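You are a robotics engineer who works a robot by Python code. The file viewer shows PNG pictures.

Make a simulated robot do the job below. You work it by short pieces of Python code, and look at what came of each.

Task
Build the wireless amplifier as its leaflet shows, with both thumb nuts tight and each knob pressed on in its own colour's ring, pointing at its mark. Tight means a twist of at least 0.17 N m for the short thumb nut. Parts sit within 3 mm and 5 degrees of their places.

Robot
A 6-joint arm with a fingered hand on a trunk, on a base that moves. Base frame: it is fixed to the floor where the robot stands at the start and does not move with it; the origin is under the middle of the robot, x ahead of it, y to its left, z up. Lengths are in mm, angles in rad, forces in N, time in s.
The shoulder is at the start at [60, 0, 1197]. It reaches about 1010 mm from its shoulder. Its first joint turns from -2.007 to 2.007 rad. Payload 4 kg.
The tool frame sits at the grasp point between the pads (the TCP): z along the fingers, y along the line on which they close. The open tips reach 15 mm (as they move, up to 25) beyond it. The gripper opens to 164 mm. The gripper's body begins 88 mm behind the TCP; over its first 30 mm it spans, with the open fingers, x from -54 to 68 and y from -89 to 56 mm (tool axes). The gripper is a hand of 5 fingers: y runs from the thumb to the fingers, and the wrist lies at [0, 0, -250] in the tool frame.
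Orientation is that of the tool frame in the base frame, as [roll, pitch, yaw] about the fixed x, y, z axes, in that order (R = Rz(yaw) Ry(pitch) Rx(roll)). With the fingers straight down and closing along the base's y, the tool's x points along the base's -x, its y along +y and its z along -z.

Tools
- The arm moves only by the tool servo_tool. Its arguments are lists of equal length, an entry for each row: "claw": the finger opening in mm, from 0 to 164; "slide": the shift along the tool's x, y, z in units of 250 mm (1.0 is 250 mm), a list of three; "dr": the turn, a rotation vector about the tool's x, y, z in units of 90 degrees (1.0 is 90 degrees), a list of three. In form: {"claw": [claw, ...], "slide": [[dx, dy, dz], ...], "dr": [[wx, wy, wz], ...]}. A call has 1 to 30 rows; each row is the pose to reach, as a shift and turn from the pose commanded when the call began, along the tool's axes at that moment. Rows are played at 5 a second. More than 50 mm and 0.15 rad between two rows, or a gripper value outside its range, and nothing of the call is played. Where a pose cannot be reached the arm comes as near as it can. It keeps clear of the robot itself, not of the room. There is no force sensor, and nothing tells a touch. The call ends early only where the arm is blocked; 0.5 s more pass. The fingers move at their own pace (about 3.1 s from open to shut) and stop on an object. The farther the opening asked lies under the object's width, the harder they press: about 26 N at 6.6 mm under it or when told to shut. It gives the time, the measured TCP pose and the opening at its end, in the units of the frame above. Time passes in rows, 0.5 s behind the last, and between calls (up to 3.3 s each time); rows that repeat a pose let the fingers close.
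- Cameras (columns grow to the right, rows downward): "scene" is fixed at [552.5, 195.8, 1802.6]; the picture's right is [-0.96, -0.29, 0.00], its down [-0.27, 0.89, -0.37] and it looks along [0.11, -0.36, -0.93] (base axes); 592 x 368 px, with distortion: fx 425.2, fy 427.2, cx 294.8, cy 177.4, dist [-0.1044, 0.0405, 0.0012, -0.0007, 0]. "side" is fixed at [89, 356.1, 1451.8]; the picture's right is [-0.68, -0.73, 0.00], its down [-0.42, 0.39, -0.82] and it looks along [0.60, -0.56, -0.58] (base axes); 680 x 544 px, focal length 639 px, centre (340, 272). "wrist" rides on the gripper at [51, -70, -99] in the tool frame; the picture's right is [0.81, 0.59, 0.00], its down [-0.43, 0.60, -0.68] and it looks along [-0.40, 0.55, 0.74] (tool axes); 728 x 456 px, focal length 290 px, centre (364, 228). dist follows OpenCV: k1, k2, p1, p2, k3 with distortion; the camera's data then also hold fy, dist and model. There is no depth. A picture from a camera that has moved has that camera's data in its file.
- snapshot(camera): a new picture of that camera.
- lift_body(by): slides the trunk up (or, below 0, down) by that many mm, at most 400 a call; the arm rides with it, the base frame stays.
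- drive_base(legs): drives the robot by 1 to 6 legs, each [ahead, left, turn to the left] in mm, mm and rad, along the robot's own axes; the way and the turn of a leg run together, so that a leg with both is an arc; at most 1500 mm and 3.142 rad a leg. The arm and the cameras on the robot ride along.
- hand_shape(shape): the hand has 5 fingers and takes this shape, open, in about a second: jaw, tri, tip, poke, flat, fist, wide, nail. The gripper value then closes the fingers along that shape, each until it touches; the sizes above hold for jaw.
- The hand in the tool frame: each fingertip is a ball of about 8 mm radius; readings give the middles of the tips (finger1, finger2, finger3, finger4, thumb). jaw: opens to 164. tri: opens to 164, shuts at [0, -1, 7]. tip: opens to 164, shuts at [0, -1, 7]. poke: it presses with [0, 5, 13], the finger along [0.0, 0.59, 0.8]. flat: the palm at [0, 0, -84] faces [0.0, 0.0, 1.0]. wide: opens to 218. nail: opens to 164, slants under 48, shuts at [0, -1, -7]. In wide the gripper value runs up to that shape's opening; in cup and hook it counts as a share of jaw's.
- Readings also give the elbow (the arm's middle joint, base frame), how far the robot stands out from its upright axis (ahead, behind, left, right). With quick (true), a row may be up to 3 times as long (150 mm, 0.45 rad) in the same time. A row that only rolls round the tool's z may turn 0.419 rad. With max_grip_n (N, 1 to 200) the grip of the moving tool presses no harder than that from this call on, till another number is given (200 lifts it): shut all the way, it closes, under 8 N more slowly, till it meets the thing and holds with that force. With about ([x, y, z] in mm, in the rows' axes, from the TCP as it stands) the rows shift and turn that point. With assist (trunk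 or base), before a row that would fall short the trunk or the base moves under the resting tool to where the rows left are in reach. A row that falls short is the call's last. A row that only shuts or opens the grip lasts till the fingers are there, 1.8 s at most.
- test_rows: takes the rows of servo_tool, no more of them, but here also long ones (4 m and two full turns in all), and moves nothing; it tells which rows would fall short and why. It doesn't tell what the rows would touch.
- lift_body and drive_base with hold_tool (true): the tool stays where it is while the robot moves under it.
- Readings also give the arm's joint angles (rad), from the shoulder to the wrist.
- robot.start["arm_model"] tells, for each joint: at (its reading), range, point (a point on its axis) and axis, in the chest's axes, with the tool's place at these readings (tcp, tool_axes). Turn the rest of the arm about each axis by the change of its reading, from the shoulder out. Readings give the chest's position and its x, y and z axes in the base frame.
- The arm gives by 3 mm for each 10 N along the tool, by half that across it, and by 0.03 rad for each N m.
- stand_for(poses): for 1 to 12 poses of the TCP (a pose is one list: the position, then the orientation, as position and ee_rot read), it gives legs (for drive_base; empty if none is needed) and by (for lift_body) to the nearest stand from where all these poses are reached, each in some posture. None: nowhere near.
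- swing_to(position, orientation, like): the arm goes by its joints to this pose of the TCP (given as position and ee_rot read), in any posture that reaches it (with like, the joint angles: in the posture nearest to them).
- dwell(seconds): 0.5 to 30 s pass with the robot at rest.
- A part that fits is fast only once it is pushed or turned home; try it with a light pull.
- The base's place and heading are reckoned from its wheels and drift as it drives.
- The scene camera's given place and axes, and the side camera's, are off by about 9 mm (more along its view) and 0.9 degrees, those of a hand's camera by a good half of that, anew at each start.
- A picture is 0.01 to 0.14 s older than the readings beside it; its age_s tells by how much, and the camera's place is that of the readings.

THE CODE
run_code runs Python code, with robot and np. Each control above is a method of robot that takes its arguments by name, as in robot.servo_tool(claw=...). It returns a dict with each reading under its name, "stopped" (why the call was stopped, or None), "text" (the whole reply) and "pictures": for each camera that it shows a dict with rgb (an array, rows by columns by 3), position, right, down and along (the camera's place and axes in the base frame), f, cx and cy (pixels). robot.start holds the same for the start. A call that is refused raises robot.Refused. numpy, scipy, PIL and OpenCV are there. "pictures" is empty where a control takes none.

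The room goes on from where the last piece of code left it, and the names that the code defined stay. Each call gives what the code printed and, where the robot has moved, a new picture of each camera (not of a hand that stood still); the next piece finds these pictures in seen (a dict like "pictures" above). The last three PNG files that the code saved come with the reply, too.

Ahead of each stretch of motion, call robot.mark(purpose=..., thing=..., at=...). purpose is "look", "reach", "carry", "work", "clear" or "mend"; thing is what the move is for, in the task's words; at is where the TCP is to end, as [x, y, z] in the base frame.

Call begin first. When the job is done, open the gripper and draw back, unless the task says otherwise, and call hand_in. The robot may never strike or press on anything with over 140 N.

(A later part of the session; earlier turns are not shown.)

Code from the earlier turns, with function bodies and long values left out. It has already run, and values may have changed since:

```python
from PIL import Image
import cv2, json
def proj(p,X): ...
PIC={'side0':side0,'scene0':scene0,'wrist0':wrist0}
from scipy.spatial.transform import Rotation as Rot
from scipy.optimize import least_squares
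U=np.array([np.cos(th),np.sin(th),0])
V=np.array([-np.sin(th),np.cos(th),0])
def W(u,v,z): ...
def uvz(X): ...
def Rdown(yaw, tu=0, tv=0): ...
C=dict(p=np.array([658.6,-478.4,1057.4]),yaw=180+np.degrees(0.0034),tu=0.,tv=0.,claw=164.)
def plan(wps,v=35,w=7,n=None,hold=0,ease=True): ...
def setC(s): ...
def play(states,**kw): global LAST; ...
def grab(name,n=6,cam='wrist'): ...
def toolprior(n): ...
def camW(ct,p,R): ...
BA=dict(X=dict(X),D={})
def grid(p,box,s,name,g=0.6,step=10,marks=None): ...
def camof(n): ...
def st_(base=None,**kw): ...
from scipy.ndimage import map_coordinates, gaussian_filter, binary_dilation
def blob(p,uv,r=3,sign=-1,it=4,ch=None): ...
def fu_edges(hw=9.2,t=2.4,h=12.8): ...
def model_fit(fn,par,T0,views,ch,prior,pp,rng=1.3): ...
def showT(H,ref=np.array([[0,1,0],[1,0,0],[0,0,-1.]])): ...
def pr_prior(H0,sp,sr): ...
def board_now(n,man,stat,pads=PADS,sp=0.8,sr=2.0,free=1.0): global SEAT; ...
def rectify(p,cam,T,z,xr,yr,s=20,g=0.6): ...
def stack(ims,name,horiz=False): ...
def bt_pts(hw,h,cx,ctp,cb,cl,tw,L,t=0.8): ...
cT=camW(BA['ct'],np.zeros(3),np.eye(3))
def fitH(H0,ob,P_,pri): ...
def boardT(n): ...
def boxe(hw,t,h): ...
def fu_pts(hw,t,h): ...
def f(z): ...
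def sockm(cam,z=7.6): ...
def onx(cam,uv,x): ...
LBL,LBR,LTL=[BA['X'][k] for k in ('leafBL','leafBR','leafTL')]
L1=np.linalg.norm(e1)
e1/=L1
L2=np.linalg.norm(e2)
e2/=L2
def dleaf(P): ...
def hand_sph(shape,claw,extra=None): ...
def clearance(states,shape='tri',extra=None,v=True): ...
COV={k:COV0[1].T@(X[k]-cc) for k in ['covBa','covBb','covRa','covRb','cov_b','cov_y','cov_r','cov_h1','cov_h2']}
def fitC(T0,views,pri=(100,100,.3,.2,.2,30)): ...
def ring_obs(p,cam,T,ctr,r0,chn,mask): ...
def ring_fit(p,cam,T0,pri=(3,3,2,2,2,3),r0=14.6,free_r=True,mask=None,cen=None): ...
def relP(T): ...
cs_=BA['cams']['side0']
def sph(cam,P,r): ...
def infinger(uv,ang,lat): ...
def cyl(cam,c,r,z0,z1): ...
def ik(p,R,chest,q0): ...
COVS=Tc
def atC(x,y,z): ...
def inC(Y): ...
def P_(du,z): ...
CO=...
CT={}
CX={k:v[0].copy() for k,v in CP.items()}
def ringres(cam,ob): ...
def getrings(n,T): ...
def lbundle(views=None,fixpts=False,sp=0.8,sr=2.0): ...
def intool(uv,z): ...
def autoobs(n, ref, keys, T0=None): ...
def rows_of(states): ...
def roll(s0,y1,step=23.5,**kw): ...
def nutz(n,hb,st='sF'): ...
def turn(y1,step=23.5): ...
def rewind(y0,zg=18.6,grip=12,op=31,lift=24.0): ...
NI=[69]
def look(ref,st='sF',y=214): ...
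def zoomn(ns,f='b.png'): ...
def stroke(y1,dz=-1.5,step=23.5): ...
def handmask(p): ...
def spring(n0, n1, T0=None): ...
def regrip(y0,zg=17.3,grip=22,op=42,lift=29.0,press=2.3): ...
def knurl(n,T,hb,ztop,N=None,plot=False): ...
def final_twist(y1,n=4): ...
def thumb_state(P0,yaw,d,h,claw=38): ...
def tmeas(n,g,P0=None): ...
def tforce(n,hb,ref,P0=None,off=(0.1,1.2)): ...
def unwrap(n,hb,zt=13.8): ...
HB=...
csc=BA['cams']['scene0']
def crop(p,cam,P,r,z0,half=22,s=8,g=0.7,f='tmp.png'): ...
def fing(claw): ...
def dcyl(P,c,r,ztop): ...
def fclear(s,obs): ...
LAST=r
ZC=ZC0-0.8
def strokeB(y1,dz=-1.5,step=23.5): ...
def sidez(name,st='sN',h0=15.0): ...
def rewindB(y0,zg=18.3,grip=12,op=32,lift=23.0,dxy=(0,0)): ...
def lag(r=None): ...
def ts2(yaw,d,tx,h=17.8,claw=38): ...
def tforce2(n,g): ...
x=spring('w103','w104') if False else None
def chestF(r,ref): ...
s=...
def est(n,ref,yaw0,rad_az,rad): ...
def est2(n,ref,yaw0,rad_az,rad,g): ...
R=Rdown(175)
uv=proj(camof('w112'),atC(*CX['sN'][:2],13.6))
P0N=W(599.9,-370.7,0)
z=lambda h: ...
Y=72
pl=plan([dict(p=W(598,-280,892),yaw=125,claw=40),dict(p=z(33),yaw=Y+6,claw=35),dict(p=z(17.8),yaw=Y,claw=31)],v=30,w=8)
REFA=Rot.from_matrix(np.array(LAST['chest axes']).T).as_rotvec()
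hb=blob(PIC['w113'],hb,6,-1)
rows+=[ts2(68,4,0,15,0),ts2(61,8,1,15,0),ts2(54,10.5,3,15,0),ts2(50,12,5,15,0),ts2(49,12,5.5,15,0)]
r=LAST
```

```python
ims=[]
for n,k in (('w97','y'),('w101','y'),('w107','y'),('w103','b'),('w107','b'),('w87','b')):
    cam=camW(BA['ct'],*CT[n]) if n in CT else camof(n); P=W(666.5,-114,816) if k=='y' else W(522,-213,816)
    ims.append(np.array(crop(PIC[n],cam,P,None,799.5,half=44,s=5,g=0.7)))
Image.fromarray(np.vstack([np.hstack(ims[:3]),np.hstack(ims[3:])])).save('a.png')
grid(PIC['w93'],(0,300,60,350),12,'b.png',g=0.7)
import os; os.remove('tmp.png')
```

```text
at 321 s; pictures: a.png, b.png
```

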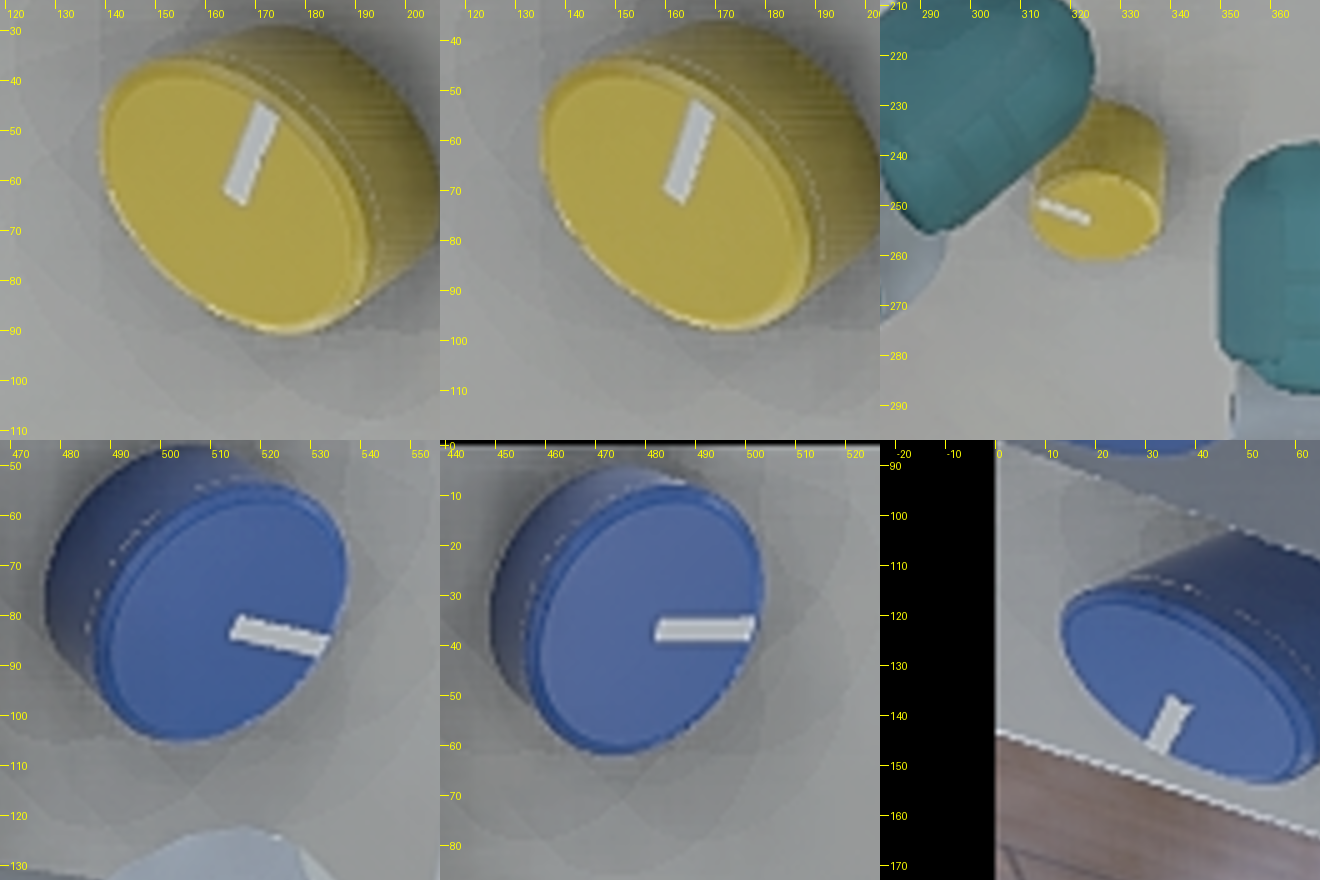

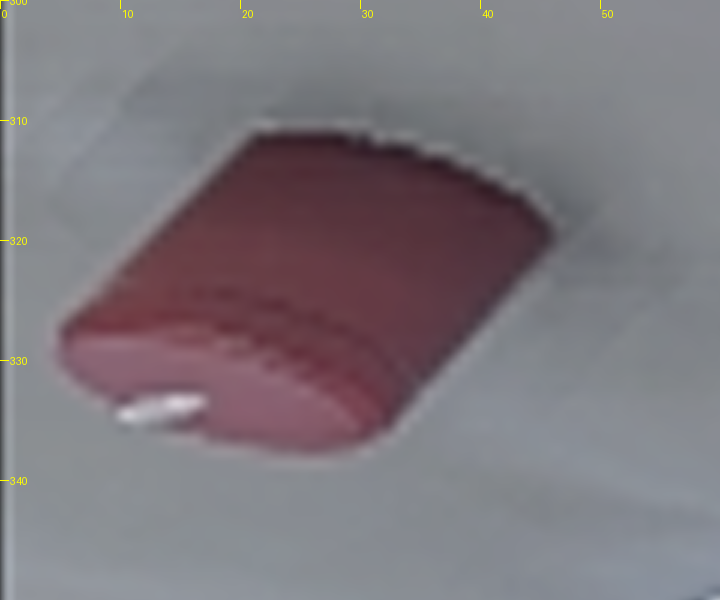

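```python
KCH={'y':(0.5,0.5,-1),'b':(-1,0,1),'r':(1,-0.7,-0.3)}
def ksil(p,uv,k,half,S=6):
    x0,y0=int(uv[0])-half,int(uv[1])-half
    M=np.array([[1/S,0,x0+0.5/S-0.5],[0,1/S,y0+0.5/S-0.5]])
    t=cv2.warpAffine(p['rgb'].astype(np.float32),M,(2*half*S,2*half*S),flags=cv2.INTER_LINEAR|cv2.WARP_INVERSE_MAP,borderMode=cv2.BORDER_REPLICATE)
    g=t@np.array(KCH[k],np.float32)/(t.mean(2)+10); c=half*S
    hi=np.percentile(g[c-S*3:c+S*3,c-S*3:c+S*3],70); lo=np.median(np.r_[g[0],g[-1],g[:,0],g[:,-1]])
    m=(g>lo+0.42*(hi-lo)).astype(np.uint8); m=cv2.morphologyEx(m,cv2.MORPH_OPEN,np.ones((5,5),np.uint8))
    nl,lab,st,_=cv2.connectedComponentsWithStats(m); cand=np.bincount(lab[c-S*5:c+S*5,c-S*5:c+S*5].ravel(),minlength=nl); cand[0]=0; m=(lab==cand.argmax())
    yy,xx=np.nonzero(m); P=cv2.convexHull(np.c_[xx,yy].astype(np.float32))[:,0]; return (P+0.5)/S+[x0,y0]
TH=np.radians(np.arange(0,360,10)); NN=np.c_[np.cos(TH),np.sin(TH)]
def kpts(c,r,H,z0=799.5,ch=0.8):
    t=np.linspace(0,2*np.pi,72,endpoint=False); u=np.c_[np.cos(t),np.sin(t)]
    return np.vstack([np.c_[c[:2]+u*rr,np.full(72,zz)] for rr,zz in ((r,z0),(r,z0+H-ch),(r-ch,z0+H))])
def kcam(n): return cs_ if n[0]=='s' else csc if n[0]=='c' else camW(BA['ct'],*CT[n]) if n in CT else camof(n)
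def kpointer(n,c,zt,cam=None,T=None,rmax=8.8):
    cam=cam or kcam(n); xs=np.arange(-10,10,0.1); X,Y=np.meshgrid(xs,xs)
    P=np.c_[c[0]+X.ravel(),c[1]+Y.ravel(),np.full(X.size,zt)]; uv=proj(cam,P).reshape(*X.shape,2).astype(np.float32)-0.5
    t=cv2.remap(PIC[n]['rgb'].astype(np.float32),uv[...,0],uv[...,1],cv2.INTER_CUBIC); g=t.min(2); ins=np.hypot(X,Y)<rmax
    b=np.median(g[ins]); w=np.clip(g-b-0.4*(np.percentile(g[np.hypot(X,Y)<7],99)-b),0,None)*ins
    nl,lab=cv2.connectedComponents((w>0).astype(np.uint8)); sc=np.bincount(lab[np.hypot(X,Y)<7],w[np.hypot(X,Y)<7],minlength=nl); sc[0]=0; w=w*(lab==sc.argmax())
    m=np.array([(w*X).sum(),(w*Y).sum()])/w.sum(); D=np.stack([X-m[0],Y-m[1]],-1); Cv=np.einsum('ij,ijk,ijl->kl',w,D,D)/w.sum(); e,V=np.linalg.eigh(Cv); d=V[:,1]*np.sign(V[:,1]@m)
    return np.degrees(np.arctan2(d[1],d[0])),np.degrees(np.arctan2(m[1],m[0])),np.linalg.norm(m),np.sqrt(12*e)
for n in ('w103','w107','w112'):
    CO[n]={}; lbundle([n],True); lbundle([n],True)
V={'y':['w97','w99','w100','w101','s91'],'b':['w103','w107','s91']}; G={'y':W(666.5,-114,808),'b':W(522,-213,808)}
SIL={(k,n):ksil(PIC[n],proj(kcam(n),G[k]+[0,0,4]),k,14 if n[0]=='s' else 44) for k in V for n in V[k]}
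def f(x):
    r=[]
    for (k,n),P in SIL.items():
        c=x[2:4] if k=='y' else x[4:6]; r.append(((proj(kcam(n),kpts(c,x[0],x[1]))@NN.T).max(0)-(P@NN.T).max(0))*(1.5 if n[0]=='s' else 1))
    return np.concatenate(r)
s=least_squares(f,np.r_[10.5,17,G['y'][:2],G['b'][:2]],loss='soft_l1',f_scale=0.7); x=s.x
print('r,H',x[:2],uvz(np.r_[x[2:4],0]),uvz(np.r_[x[4:6],0]),'rms',np.sqrt((s.fun.reshape(len(SIL),-1)**2).mean(1)))
KR,KH=x[:2]; KP={'y':x[2:4],'b':x[4:6]}
for (k,n),P in SIL.items():
    s1=least_squares(lambda c:(proj(kcam(n),kpts(c,KR,KH))@NN.T).max(0)-(P@NN.T).max(0),KP[k]); print(k,n,uvz(np.r_[s1.x,0])[:2],'%.2f'%np.sqrt((s1.fun**2).mean()),kpointer(n,s1.x,799.5+KH+0.2))
```

```text
out []
w103 true-cmd [ 0.71  0.64 -0.2 ] [-4.4  1.4  0.5] tcp in cover [-1.08 89.96 17.72] +- [0.12 0.12 0.35] {'cov_b': 45}
out []
w103 true-cmd [ 0.71  0.65 -0.23] [-4.4  1.4  0.5] tcp in cover [-1.08 89.96 17.69] +- [0.12 0.13 0.35] {'cov_b': 45}
out []
w107 true-cmd [0.24 0.05 0.36] [-0.   3.3 -0.1] tcp in cover [-2.88 93.23 38.28] +- [0.15 0.13 0.39] {'cov_b': 45}
out []
w107 true-cmd [0.24 0.05 0.36] [-0.   3.3 -0.1] tcp in cover [-2.88 93.23 38.28] +- [0.15 0.13 0.39] {'cov_b': 45}
out []
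w112 true-cmd [0.43 0.82 0.54] [-2.7 -0.2  1.7] tcp in cover [-1.62 92.63 42.45] +- [0.17 0.1  0.33] {'cov_b': 40, 'cov_y': 25}
out []
w112 true-cmd [0.43 0.82 0.52] [-2.7 -0.2  1.8] tcp in cover [-1.62 92.63 42.44] +- [0.16 0.1  0.33] {'cov_b': 40, 'cov_y': 25}
Traceback (most recent call last):
  File "code217", line 26, in <module>
    V={'y':['w97','w99','w100','w101','s91'],'b':['w103','w107','s91']}; G={'y':W(666.5,-114,808),'b':W(522,-213,808)}
                                                                                ~^^^^^^^^^^^^^^^^
  File "code11", line 3, in W
    def W(u,v,z): return u*U+v*V+np.array([0,0,z])
                             ~^~
TypeError: unsupported operand type(s) for *: 'int' and 'dict'
at 321 s; pictures: none, as the robot has not moved
```

```python
V=np.array([-U[1],U[0],0.]); print(U,V,uvz(C['p']))
KV={'y':['w97','w99','w100','w101','s91'],'b':['w103','w107','s91']}; KG={'y':W(666.5,-114,808),'b':W(522,-213,808)}
SIL={(k,n):ksil(PIC[n],proj(kcam(n),KG[k]+[0,0,4]),k,14 if n[0]=='s' else 44) for k in KV for n in KV[k]}
def f_(x):
    r=[]
    for (k,n),P in SIL.items():
        c=x[2:4] if k=='y' else x[4:6]; r.append(((proj(kcam(n),kpts(c,x[0],x[1]))@NN.T).max(0)-(P@NN.T).max(0))*(1.5 if n[0]=='s' else 1))
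    return np.concatenate(r)
s=least_squares(f_,np.r_[10.5,17,KG['y'][:2],KG['b'][:2]],loss='soft_l1',f_scale=0.7); x=s.x
print('r,H',x[:2],uvz(np.r_[x[2:4],0]),uvz(np.r_[x[4:6],0]),'rms',np.sqrt((s.fun.reshape(len(SIL),-1)**2).mean(1)))
KR,KH=x[:2]; KP={'y':x[2:4],'b':x[4:6]}
for (k,n),P in SIL.items():
    s1=least_squares(lambda c:(proj(kcam(n),kpts(c,KR,KH))@NN.T).max(0)-(P@NN.T).max(0),KP[k]); print(k,n,uvz(np.r_[s1.x,0])[:2],'%.2f'%np.sqrt((s1.fun**2).mean()),kpointer(n,s1.x,799.5+KH+0.2))
for n,hf in (('w93',26),('w4',22),('c91',9)):
    try:
        P=ksil(PIC[n],proj(kcam(n),W(937,-373,810)),'r',hf)
        s1=least_squares(lambda c:(proj(kcam(n),kpts(c,KR,KH))@NN.T).max(0)-(P@NN.T).max(0),W(937,-373,0)[:2]); print('r',n,uvz(np.r_[s1.x,0])[:2],'%.2f'%np.sqrt((s1.fun**2).mean()),kpointer(n,s1.x,799.5+KH+0.2))
    except Exception as e: print(n,repr(e))
```

```text
[0.99 0.14 0.  ] [-0.14  0.99  0.  ] [ 611.92 -376.15  859.18]
r,H [10.93 17.08] [ 667.66 -116.3     0.  ] [ 523.58 -217.54    0.  ] rms [0.45 0.41 0.39 0.37 0.49 0.66 0.54 0.71]
y w97 [ 667.6  -116.35] 0.42 (np.float64(-47.6306708302927), np.float64(-47.35627168507424), np.float64(4.794092302784648), array([1.71, 8.02]))
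y w99 [ 667.73 -116.43] 0.36 (np.float64(-47.856983676172064), np.float64(-47.22719033742324), np.float64(4.79852912825385), array([1.69, 7.99]))
y w100 [ 667.69 -116.18] 0.34 (np.float64(-48.00865214652653), np.float64(-47.09800452811695), np.float64(4.785596608256957), array([1.69, 7.98]))
y w101 [ 667.63 -116.28] 0.36 (np.float64(-47.71713835125108), np.float64(-47.42606692212739), np.float64(4.8068810957524795), array([1.72, 7.94]))
y s91 [ 667.1  -115.96] 0.25 (np.float64(-44.5957435511256), np.float64(-46.6761318004107), np.float64(5.252622987453485), array([2.19, 7.62]))
b w103 [ 523.62 -217.63] 0.64 (np.float64(163.13393884432796), np.float64(162.60387862694643), np.float64(4.8129951001648745), array([1.75, 7.85]))
b w107 [ 523.53 -217.53] 0.54 (np.float64(163.3058865003004), np.float64(162.99287263878037), np.float64(4.7644256380731465), array([1.6 , 8.03]))
b s91 [ 522.78 -216.51] 0.17 (np.float64(163.81268290309617), np.float64(164.666814224814), np.float64(4.887862994578658), array([1.75, 7.67]))
r w93 [ 939.49 -371.37] 0.59 (np.float64(-90.03957419973156), np.float64(-90.31698668732277), np.float64(5.417013882871981), array([1.79, 6.01]))
r w4 [ 939.08 -378.38] 12.45 (np.float64(-51.612941539679035), np.float64(-139.69787100424233), np.float64(6.282622621825091), array([ 4.84, 12.18]))
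r c91 [ 939.5  -372.86] 0.37 (np.float64(-96.54554026286819), np.float64(-92.54572413422775), np.float64(5.259350102059631), array([3.92, 7.13]))
at 321 s; pictures: none, as the robot has not moved
```

```python
CO['w92']={}; lbundle(['w92'],True); lbundle(['w92'],True)
def markang(n,k):
    cam=kcam(n); xs=np.arange(14.5,24,0.1); ys=np.arange(-6,6,0.05); X,Y=np.meshgrid(xs,ys)
    P=COVS[0]+(COV[k]+np.c_[X.ravel(),Y.ravel(),0*X.ravel()])@COVS[1].T; uv=proj(cam,P).reshape(*X.shape,2).astype(np.float32)-0.5
    g=cv2.remap(PIC[n]['rgb'].astype(np.float32),uv[...,0],uv[...,1],cv2.INTER_CUBIC).min(2); b=np.median(g); w=np.clip(g-b-0.4*(g.max()-b),0,None)
    return round(np.degrees(np.arctan2((w*Y).sum(),(w*X).sum())),2),round((w*X).sum()/w.sum(),1)
print([(n,k,markang(n,k)) for n,k in (('w92','cov_b'),('w92','cov_y'),('w92','cov_r'),('w103','cov_b'),('w97','cov_y'),('w97','cov_r'),('w95','cov_b'),('w95','cov_y'))])
COVYAW=np.degrees(np.arctan2(COVS[1][1,0],COVS[1][0,0])); print(COVYAW)
def boxd(P,lo,hi):
    Q=(P-COVS[0])@COVS[1]; d=np.maximum(np.maximum(lo-Q,Q-hi),0); return np.linalg.norm(d,axis=1)
PARTS={k:(atC(*CX[k]),3,atC(*CX[k])[2]) for k in ('sh1','sh2','sh3')}; PARTS.update({k:(atC(*CX[k]),12.3,COVS[0][2]+13.7) for k in ('sF','sN')})
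def allclear(s,skip=()):
    P=s[:3]+fing(s[6])@Rdown(*s[3:6]).T
    d={k:dcyl(P,*o).min()-9.7 for k,o in PARTS.items() if k not in skip}; d['cover']=boxd(P,np.array([-29.3,-101.3,-45]),np.array([29.3,101.3,0])).min()-9.7; d['leaf']=dleaf(P).min()-10.5
    k=min(d,key=d.get); return k,round(float(d[k]),1)
KY=np.r_[KP['y'],0]; OFF=W(0.4,1.0,0)
for y in (-44,-37,-30,-24,-17): 
    s=np.r_[KY[:2],818,y,0,0,30]; sv=dict(C); C['p']=s[:3]; C['yaw']=y; C['claw']=30; print(y,allclear(s),round(clearance([s],'jaw',v=False),1)); C.update(sv)
grab('s114',n=8,cam='side'); P=ksil(PIC['s114'],proj(cs_,KY+[0,0,812]),'y',14); print(uvz(np.r_[least_squares(lambda c:(proj(cs_,kpts(c,KR,KH))@NN.T).max(0)-(P@NN.T).max(0),KP['y']).x,0]))
```

```text
out []
w92 true-cmd [ 0.43  1.65 -0.03] [-2.4 -0.2  0.6] tcp in cover [ -6.44 -87.96  71.65] +- [0.22 0.15 0.36] {'cov_b': 41, 'cov_y': 22, 'cov_r': 18}
out []
w92 true-cmd [ 0.43  1.66 -0.03] [-2.4 -0.1  0.6] tcp in cover [ -6.44 -87.95  71.65] +- [0.22 0.15 0.37] {'cov_b': 41, 'cov_y': 22, 'cov_r': 18}
[('w92', 'cov_b', (np.float64(0.0), np.float64(17.9))), ('w92', 'cov_y', (np.float64(0.01), np.float64(18.0))), ('w92', 'cov_r', (np.float64(-0.19), np.float64(17.8))), ('w103', 'cov_b', (np.float64(-0.11), np.float64(18.1))), ('w97', 'cov_y', (np.float64(0.24), np.float64(17.9))), ('w97', 'cov_r', (np.float64(-0.16), np.float64(17.9))), ('w95', 'cov_b', (np.float64(0.57), np.float64(17.9))), ('w95', 'cov_y', (np.float64(0.19), np.float64(18.1)))]
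8.77724669516356
-44 ('leaf', -4.4) -3.9
-37 ('leaf', 1.9) -0.3
-30 ('leaf', 5.3) 4.8
-24 ('leaf', 2.7) 6.5
-17 ('leaf', -0.6) 4.1
[ 667.02 -115.96    0.  ]
at 321 s; pictures: none, as the robot has not moved
```

```python
print(uvz(LBL),uvz(LBL+e2*L2),uvz(LBL+e1*L1))
edge=np.array([LBL+e2*t for t in np.linspace(0,L2,30)]); bot=np.array([LBL+e1*t for t in np.linspace(0,L1,30)])
ims=[]
for n in ('w95','w107','w112'):
    cam=kcam(n); f_=lambda E:proj(cam,E[(E-cam['position'])@cam['along']>20])
    grid(PIC[n],(0,0,400,456),1.2,'a.png',step=50,marks=[f_(edge),f_(bot)]); ims.append(Image.open('a.png').copy())
stack(ims,'a.png',True)
grid(PIC['s114'],(160,140,330,380),4,'b.png',step=20,marks=[proj(cs_,edge),proj(cs_,bot)])
```

```text
[ 677.72 -160.56  802.82] [ 827.8  -155.78 1063.41] [ 690.99 -580.25  802.88]
at 321 s; pictures: a.png, b.png
```

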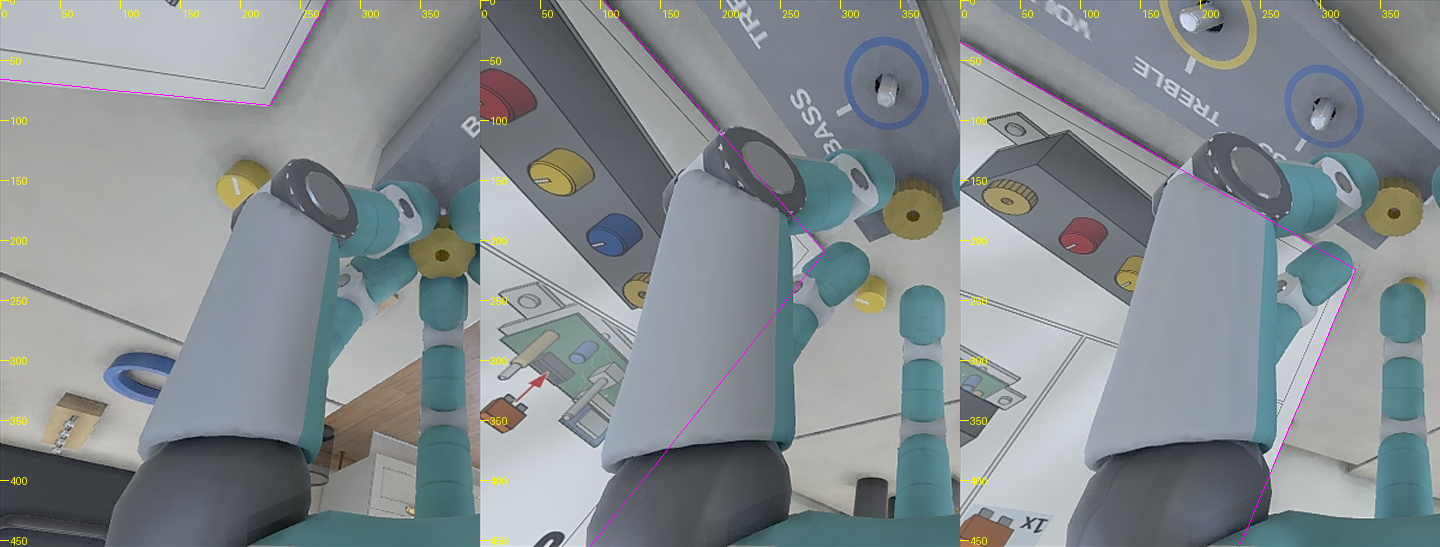

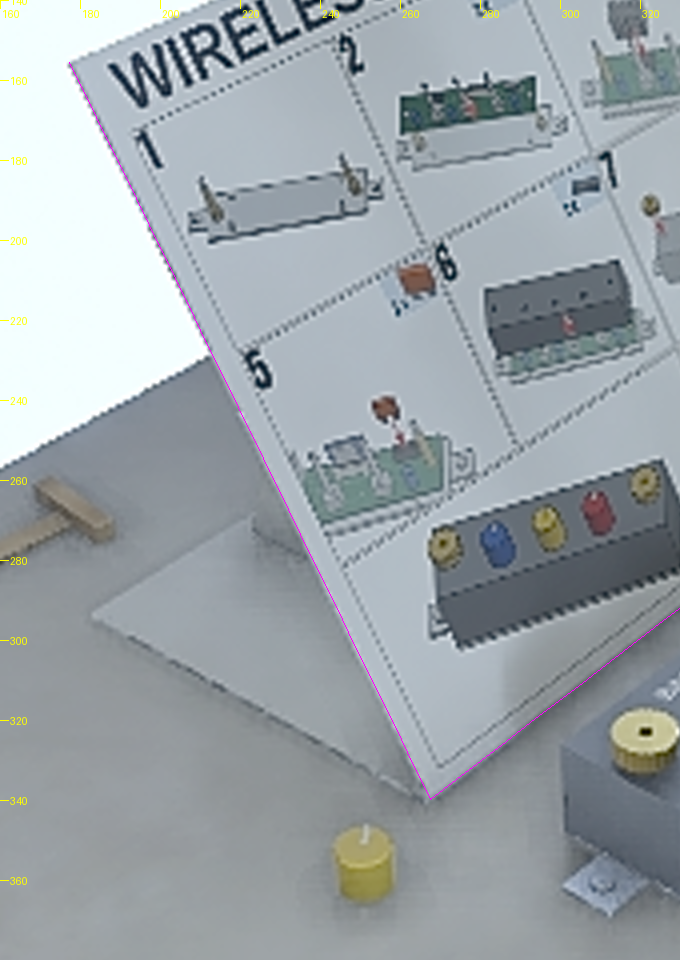

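```python
rel=[ts2(49,5,2,15.5,0),ts2(49,-0.5,-0.5,16.5,0),ts2(49,0,0,17,38),ts2(49,0,0,22,38),ts2(48,0,0,32,36)]
Yg=-29.0; pk=KY-OFF
sv=dict(C); setC(rel[-1])
pl=plan([dict(p=W(602,-345,894),yaw=40,claw=34),dict(p=W(625,-200,897),yaw=0,claw=30),dict(p=W(660,-124,880),yaw=Yg+5,claw=30),dict(p=pk+[0,0,852],yaw=Yg,claw=30)],v=36,w=8)
m=clearance(pl,'jaw'); print(m,[allclear(s) for s in rel[2:]+pl]); C.update(sv)
if m>4 and min(allclear(s)[1] for s in pl)>3:
    robot.mark(purpose='clear',thing='first thumb nut',at=rel[-1][:3].tolist()); play(rel); grab('w115',n=8)
    robot.mark(purpose='reach',thing='yellow knob',at=pl[-1][:3].tolist()); play(pl); grab('w116',n=8); NI[0]=117
    cam=camof('w116'); crop(PIC['w116'],cam,KY+[0,0,816.6],KR,799.5,half=50,s=7,f='a.png')
    uv=proj(camof('w115'),atC(*CX['sF'][:2],13.6)); hb=blob(PIC['w115'],uv,8,-1); hb=blob(PIC['w115'],hb,5.5,-1); knurl('w115',toolprior('w115'),hb,13.6,24)
```

```text
(600,-362,883|45|72) (601,-345,893|40|77) (605,-318,895|32|77) (610,-289,896|24|74) (614,-260,896|16|68) (619,-230,896|8|63) (624,-202,896|0|57) (632,-174,895|-7|48) (645,-146,890|-15|34) (658,-126,881|-22|27) (664,-119,865|-27|18) (667,-117,852|-29|11)
11.9109838251015 [('cover', -0.3), ('sF', 3.9), ('sF', 6.8), ('sF', 9.5), ('sh3', 16.6), ('sh3', 18.3), ('sh2', 18.9), ('sh2', 22.4), ('sh1', 23.0), ('sN', 21.8), ('sN', 20.8), ('leaf', 27.6), ('leaf', 19.2), ('leaf', 11.4), ('leaf', 7.2)]
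t323.5 stop=None cmd uvz [ 599.9  -370.7   876.18] yaw 48.0 read-cmd [ 0.51  1.14 -0.08] [ 1.3 -6.   2.2] fk-cmd [-1.71  0.43  0.79] [ 3.1 -4.9  2.3] w 35.1
   q [0.271, 0.834, 0.0, 2.29, 0.36, 0.014, 0.103] chest [262.1, -196.1, 1322.2] tips [[23.2, -7.7, 6.1], [14.2, 20.2, 6.5], [-14.1, 19.9, 5.3], [-22.9, -8.3, 7.0], [-0.2, -25.5, 6.6]]
t326.3 stop=None cmd uvz [ 667.26 -117.3   852.  ] yaw -29.0 read-cmd [-1.54  4.05  1.6 ] [-0.5 -2.   1.1] fk-cmd [-1.79  2.99  0.12] [-2.4 -3.4  1.2] w 31.1
   q [-0.454, 0.937, 0.0, 2.089, -0.019, 0.112, 2.552] chest [262.9, -193.2, 1322.0] tips [[22.0, -7.0, 7.1], [13.9, 18.6, 6.1], [-14.7, 19.0, 6.2], [-22.4, -7.0, 7.2], [0.1, -22.7, 6.9]]
w115 n 203 amp 0.068 phase 0.8 r 12.01
at 326 s; pictures: scene, wrist, side, a.png
```

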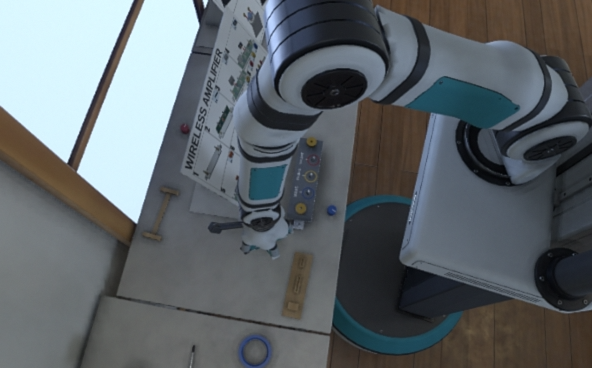

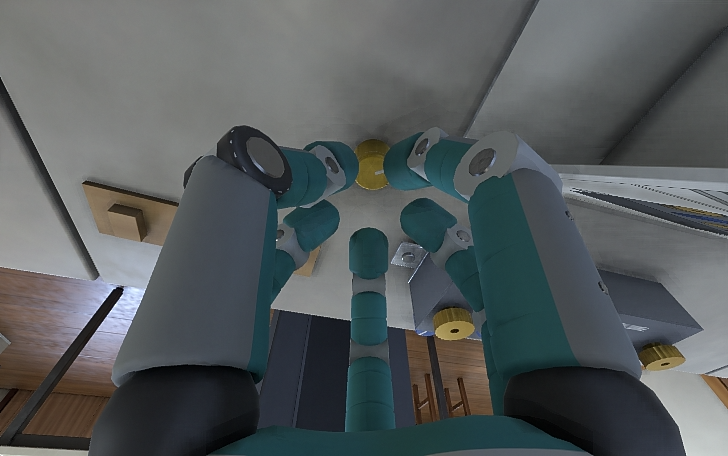

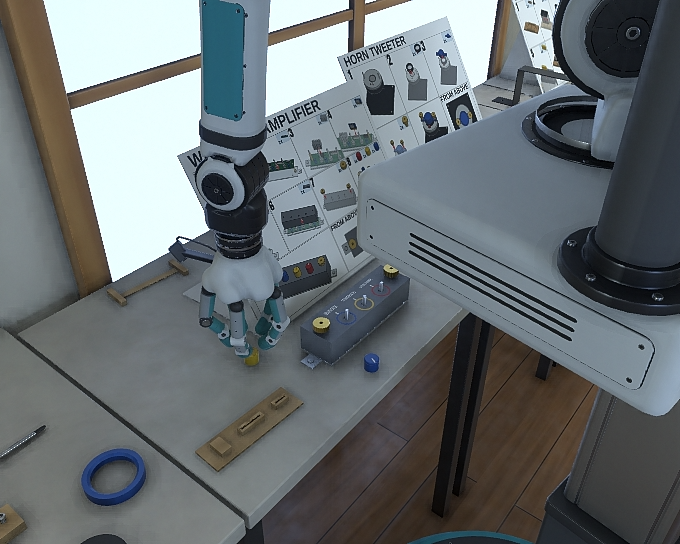

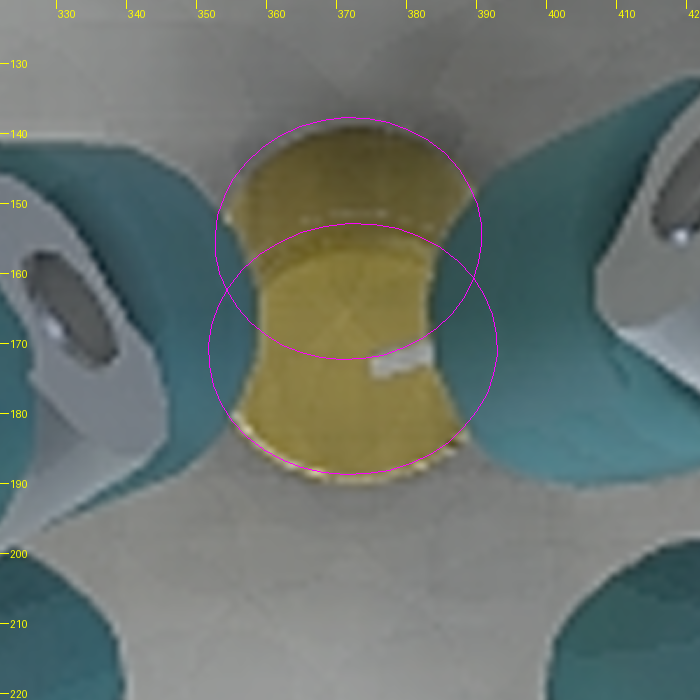

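```python
Tp=toolprior('w116'); hz=Tp[0][2]-816.6; c=intool((372.9,172.3),hz); print(uvz(Tp[0]-C['p']),hz,c,uvz(Rdown(Yg)@c))
pg=C['p']+Rdown(Yg)@np.r_[c[:2],0]; pg[2]=817.8
pl=plan([dict(p=np.r_[pg[:2],838]),dict(p=pg)],v=14)+[st_(p=pg,claw=8)]
print([allclear(s) for s in pl])
robot.mark(purpose='reach',thing='yellow knob',at=pg.tolist())
play(pl,max_grip_n=14); grab('w117',n=8); NI[0]=118
grid(PIC['w117'],(325,170,415,260),8,'a.png',g=0.7)
```

```text
[-1.07  2.47  0.55] 35.95254526457552 [ 1.97  0.73 35.95] [  1.14  -1.77 -35.95]
[('leaf', 5.8), ('leaf', 4.2), ('leaf', 4.8), ('leaf', 4.8), ('leaf', 3.1), ('leaf', 7.6)]
t328.9 stop=None cmd uvz [ 668.39 -119.07  817.8 ] yaw -29.0 read-cmd [-0.18  2.03 -0.3 ] [ 1.3 -3.   3.1] fk-cmd [-1.3   2.3  -0.24] [-1.5 -4.1  3.1] w 16.8
   q [-0.447, 1.037, 0.0, 2.028, -0.024, 0.072, 2.548] chest [262.9, -193.4, 1322.0] tips [[15.0, -4.3, 6.1], [10.6, 13.5, 5.8], [-9.3, 12.8, 5.7], [-15.5, -4.7, 6.6], [-0.8, -15.7, 6.6]]
at 329 s; pictures: scene, wrist, side, a.png
```

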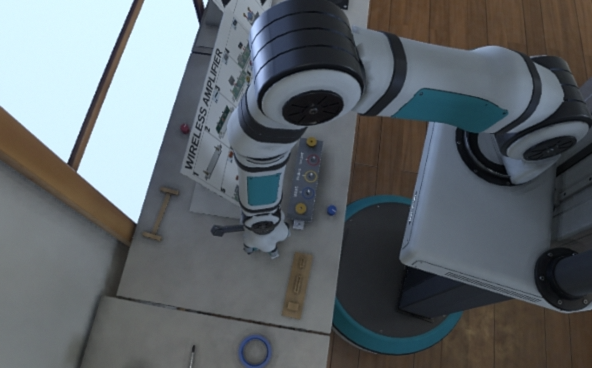

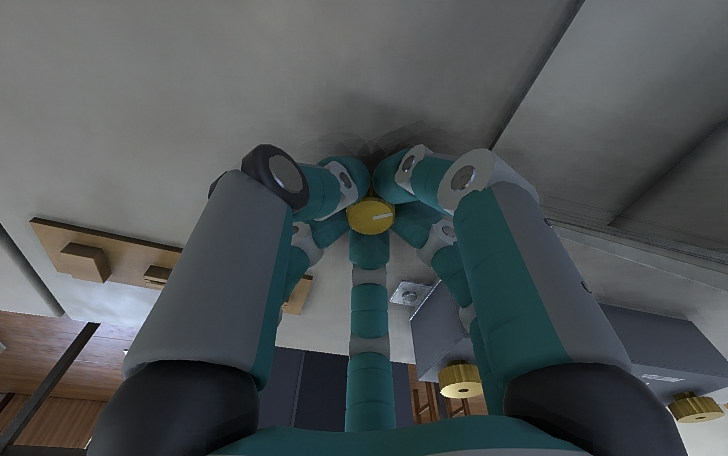

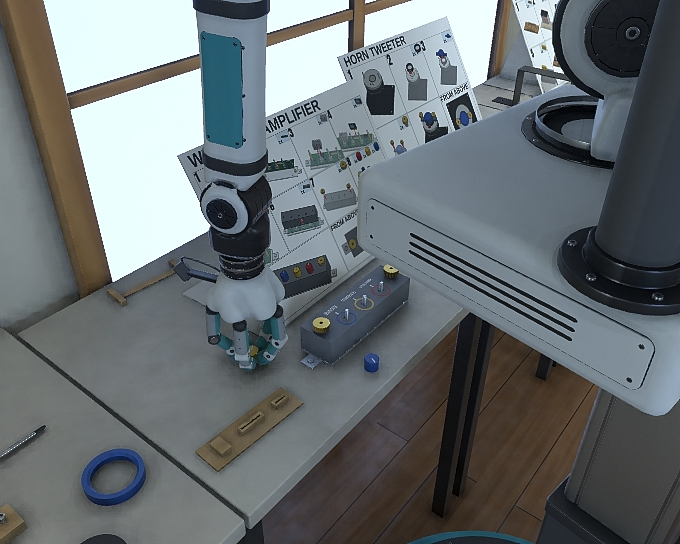

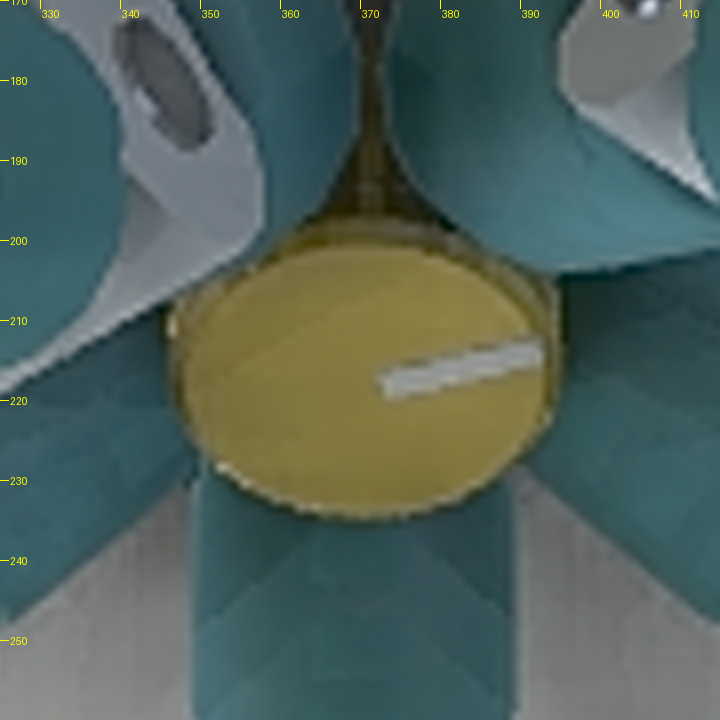

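```python
def ktool(n,z0=1.0,show=None):
    # knob's top face in the tool frame: rim fit on the far half, and the pointer's direction
    p=PIC[n]; rgb=p['rgb'].astype(np.float32); k=KCUR; g=rgb@np.array(KCH2[k],np.float32)/(rgb.mean(2)+10)
    c=np.array([0,0,z0]); 
    for it in range(3):
        pts=[]
        for a in np.radians(np.arange(126-80,126+81,4)):
            rr=np.arange(8.6,13.0,0.03); uv=proj(cT,c+np.outer(rr,[np.cos(a),np.sin(a),0])+[0,0,0.4]); v=map_coordinates(g,[uv[:,1]-.5,uv[:,0]-.5],order=1)
            hi,lo=v[:12].mean(),v[-12:].mean()
            if hi-lo<0.35: continue
            i=np.nonzero(v>(hi+lo)/2)[0][-1]; pts.append(uv[i])
        pts=np.array(pts)
        def f(x,zf):
            out=[]
            for uv in pts:
                r1=np.linalg.norm(intool(uv,zf)[:2]-x[:2])-(KR-0.8); r2=np.linalg.norm(intool(uv,zf+0.8)[:2]-x[:2])-KR; out.append(min(r1,r2))
            return np.array(out)
        s=least_squares(f,c[:2],args=(z0,),loss='soft_l1',f_scale=0.1); c=np.r_[s.x,z0]
    ang=kpointer(n,c,z0-0.2,cam=cT)
    print(n,'centre',c.round(2),'n',len(pts),'rms %.2f'%np.sqrt((s.fun**2).mean()),'pointer tool angle %.1f / %.1f at r %.2f'%ang[:3],ang[3].round(1))
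    if show: grid(p,(330,160,410,250),8,show,g=0.7,marks=cyl(cT,c,KR,z0+0.8,z0+KH))
    return c,ang[0]
KCH2={'y':(1,0,-1),'b':(0,-1,1),'r':(1,-1,0)}; KCUR='y'
c,a=ktool('w117',0.9); print('azimuth now',Yg-a)
Yp=COVYAW+a; S2=atC(*CX['sh2']); ph=S2-OFF; ph[2]=ZC+39
pl=plan([dict(p=C['p']+[0,0,22]),dict(p=W(657,-132,878),yaw=-18),dict(p=W(612,-215,897),yaw=8),dict(p=ph+[0,0,5],yaw=Yp-2),dict(p=ph,yaw=Yp)],v=30,w=8)
m=clearance(pl,'jaw'); sv=[st_(s,claw=17) for s in pl]; print(Yp,m,[allclear(s) for s in sv])
robot.mark(purpose='carry',thing='yellow knob',at=ph.tolist())
play(pl); grab('w118',n=10); NI[0]=119; grab('s118',n=10,cam='side')
CO['w118']={}; lbundle(['w118'],True); lbundle(['w118'],True); ktool('w118',0.9,'b.png')
cam=kcam('w118'); t=np.linspace(0,2*np.pi,60); mk=[proj(cam,atC(*v)) for v in CX.values()]+[proj(cam,[atC(-11.9+13.74*np.cos(a_),y+13.74*np.sin(a_),0) for a_ in t]) for y in (-44.05,0,44.05)]
grid(PIC['w118'],(180,0,560,300),3.5,'a.png',step=20,marks=mk)
```

```text
w117 centre [-0.65  1.6   0.9 ] n 41 rms 0.12 pointer tool angle 19.0 / 18.7 at r 4.93 [1.7 7.5]
azimuth now -48.04110727313629
(668,-119,826|-29|4) (668,-119,844|-28|7) (660,-127,872|-21|15) (650,-141,883|-13|28) (637,-163,890|-6|40) (624,-189,895|0|56) (612,-214,896|7|70) (600,-245,895|14|82) (589,-274,892|20|93) (586,-282,888|25|98) (586,-283,883|27|96)
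27.818353968299853 4.402762779825306 [('leaf', 6.4), ('leaf', 7.9), ('leaf', 18.7), ('leaf', 26.8), ('sN', 23.2), ('sN', 20.3), ('sN', 21.9), ('sh1', 18.5), ('sh2', 15.6), ('sh2', 14.7), ('sh2', 10.2)]
t331.7 stop=None cmd uvz [ 586.81 -283.02  883.18] yaw 27.8 read-cmd [-1.87  0.96  0.72] [ 3.8 -5.9  2.5] fk-cmd [-2.25  1.3   0.94] [ 3.1 -5.   4.4] w 17.1
   q [0.014, 0.805, 0.0, 2.396, -0.063, -0.065, 1.133] chest [261.7, -195.3, 1323.4] tips [[15.0, -4.3, 6.1], [10.6, 13.5, 5.8], [-9.3, 12.8, 5.7], [-15.5, -4.7, 6.6], [-0.8, -15.7, 6.6]]
out []
w118 true-cmd [-0.8   1.85  0.31] [ 3.8 -4.7  3.9] tcp in cover [-13.63   0.87  39.21] +- [0.13 0.14 0.32] {'cov_b': 45, 'cov_y': 10}
out []
w118 true-cmd [-0.8   1.84  0.29] [ 3.8 -4.7  3.9] tcp in cover [-13.63   0.86  39.19] +- [0.13 0.14 0.33] {'cov_b': 45, 'cov_y': 10}
w118 centre [-0.88  1.85  0.9 ] n 41 rms 0.15 pointer tool angle 18.5 / 16.5 at r 4.84 [1.8 7.6]
at 332 s; pictures: scene, wrist, side, b.png, a.png
```

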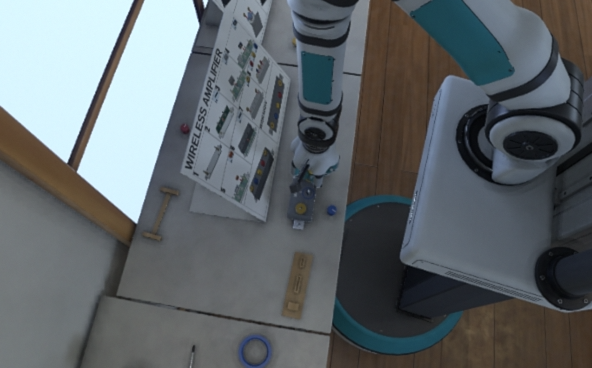

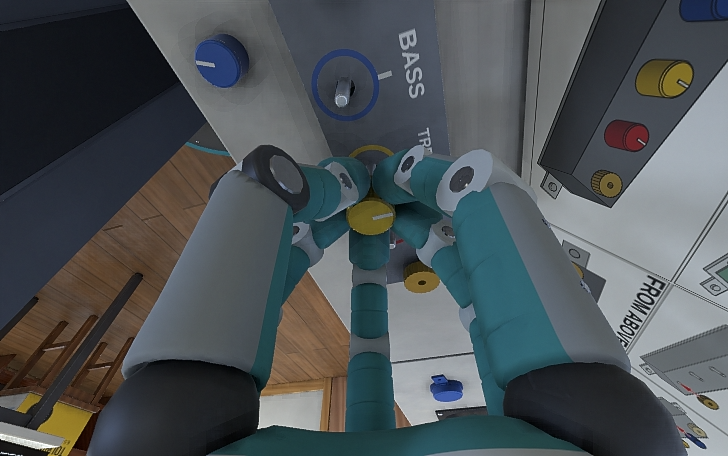

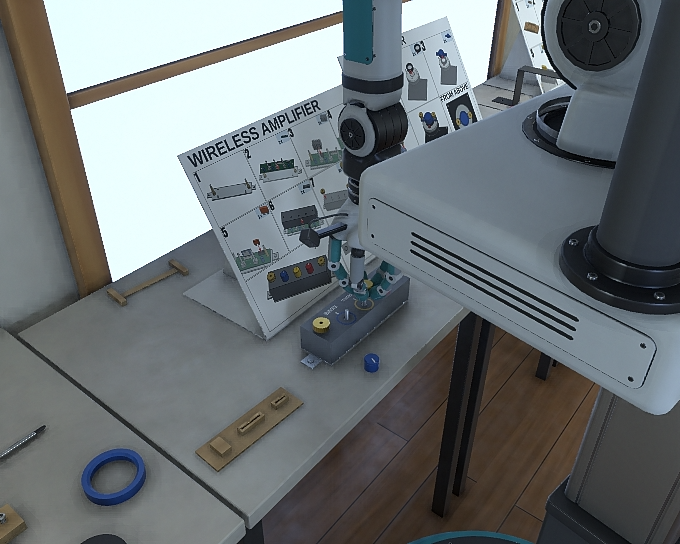

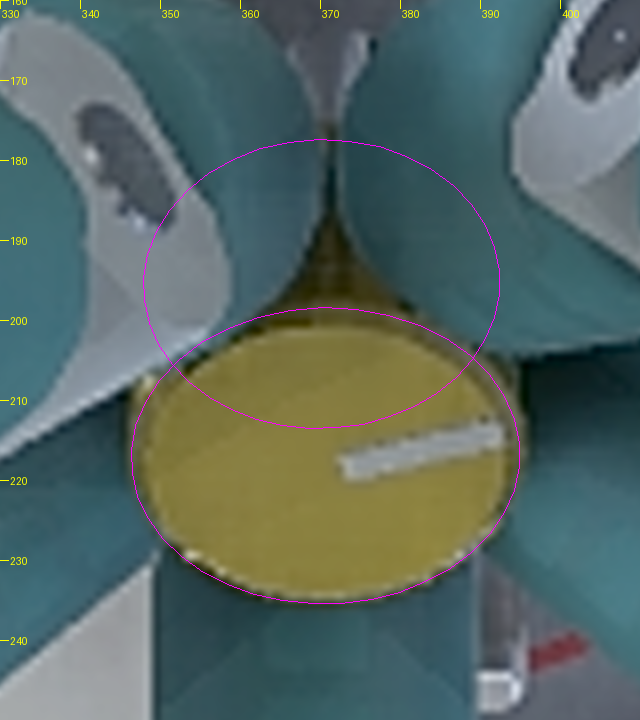

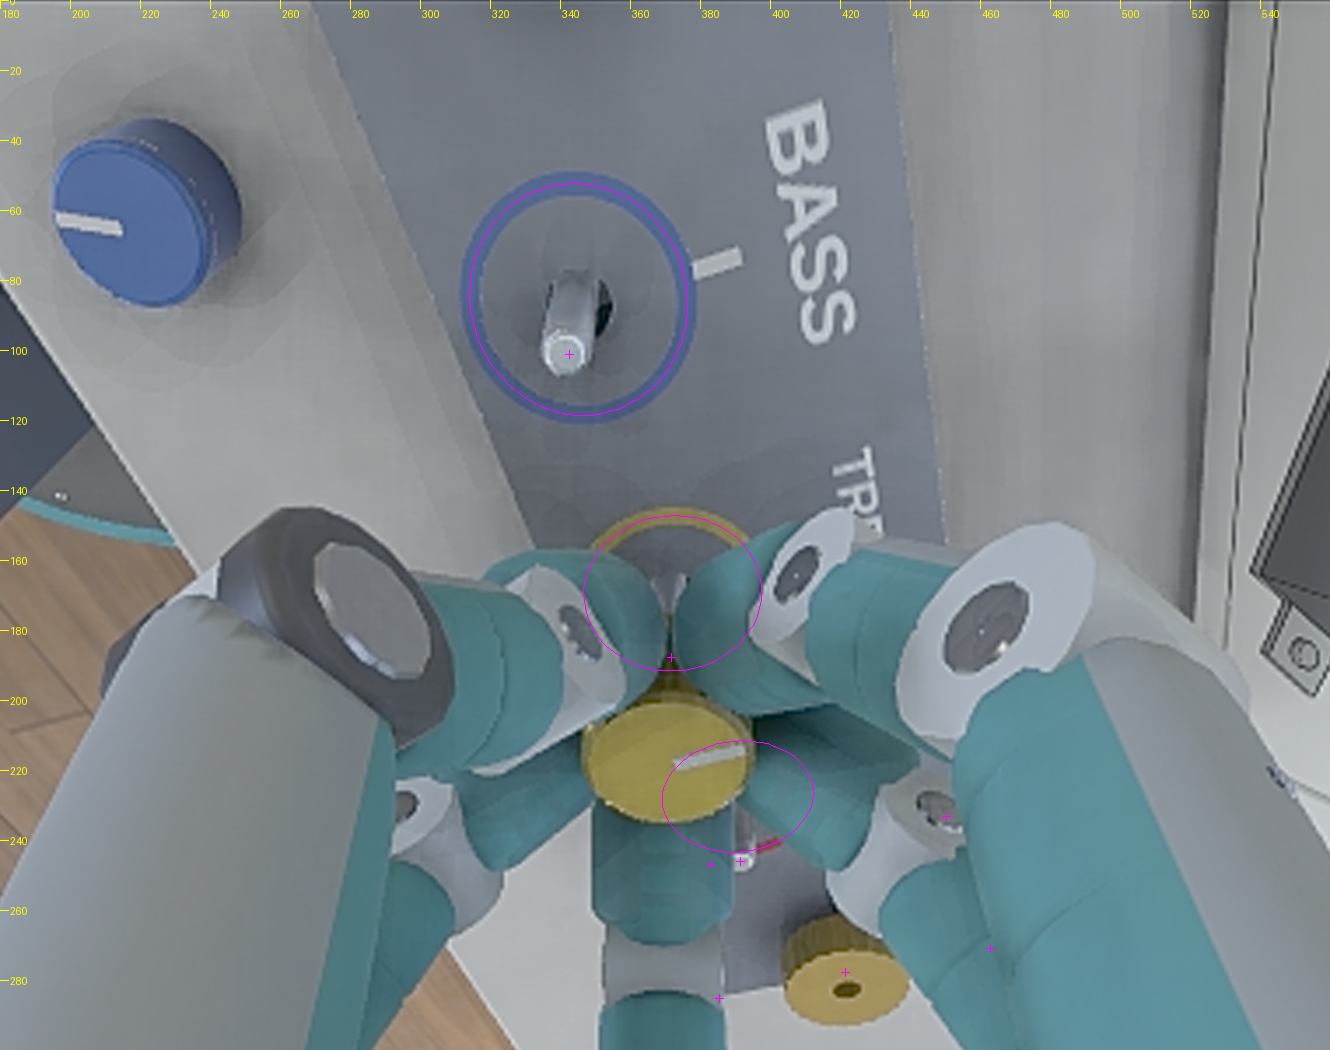

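```python
def topmap(n,cam,c,S=20,half=13):
    xs=np.arange(-half,half,1/S); X,Y=np.meshgrid(xs,xs); uv=proj(cam,np.c_[c[0]+X.ravel(),c[1]+Y.ravel(),np.full(X.size,c[2])]).reshape(*X.shape,2).astype(np.float32)-0.5
    return cv2.remap(PIC[n]['rgb'].astype(np.float32),uv[...,0],uv[...,1],cv2.INTER_CUBIC)
def flatfit(n,cam,c,ch=(0.5,0.5,0)):
    img=PIC[n]['rgb'].astype(float)@np.array(ch); pts=[]
    for a in np.radians(np.arange(0,360,5)):
        rr=np.arange(8.8,10.75,0.03); uv=proj(cam,c+np.outer(rr,[np.cos(a),np.sin(a),0])); v=map_coordinates(img,[uv[:,1]-.5,uv[:,0]-.5],order=3); d=np.gradient(v); i=np.abs(d).argmax()
        if 3<i<len(rr)-4 and v[:8].std()<1.5 and abs(d[i])>0.35: pts.append([rr[i]*np.cos(a),rr[i]*np.sin(a)])
    pts=np.array(pts); s=least_squares(lambda x:np.linalg.norm(pts-x[:2],axis=1)-x[2],[0,0,10],loss='cauchy',f_scale=0.08); print(n,len(pts),s.x.round(2),'mad %.2f'%np.median(abs(s.fun))); return s.x
ims=[]
for n in ('w97','w101'):
    c=np.r_[KP['y'],799.5+KH]; flatfit(n,kcam(n),c); ims.append(topmap(n,kcam(n),c))
for n in ('w117','w118'):
    c=np.array([-0.7,1.6,0.9]); flatfit(n,cT,c); ims.append(topmap(n,cT,c))
Image.fromarray(np.clip(np.vstack([np.hstack(ims[:2]),np.hstack(ims[2:])])*1.4,0,255).astype(np.uint8)).save('a.png')
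T=CT['w118']; c=T[0]+T[1]@np.array([0,0.6,-0.9]); grid(PIC['s118'],(345,265,385,315),16,'b.png',g=0.6,marks=cyl(cs_,c,KR,c[2]-KH,c[2]))
```

```text
w97 61 [-0.39  0.27 10.11] mad 0.11
w101 48 [-0.39  0.21 10.08] mad 0.09
w117 66 [-0.07 -0.06 10.05] mad 0.06
w118 66 [-0.06  0.09 10.1 ] mad 0.06
at 332 s; pictures: a.png, b.png
```

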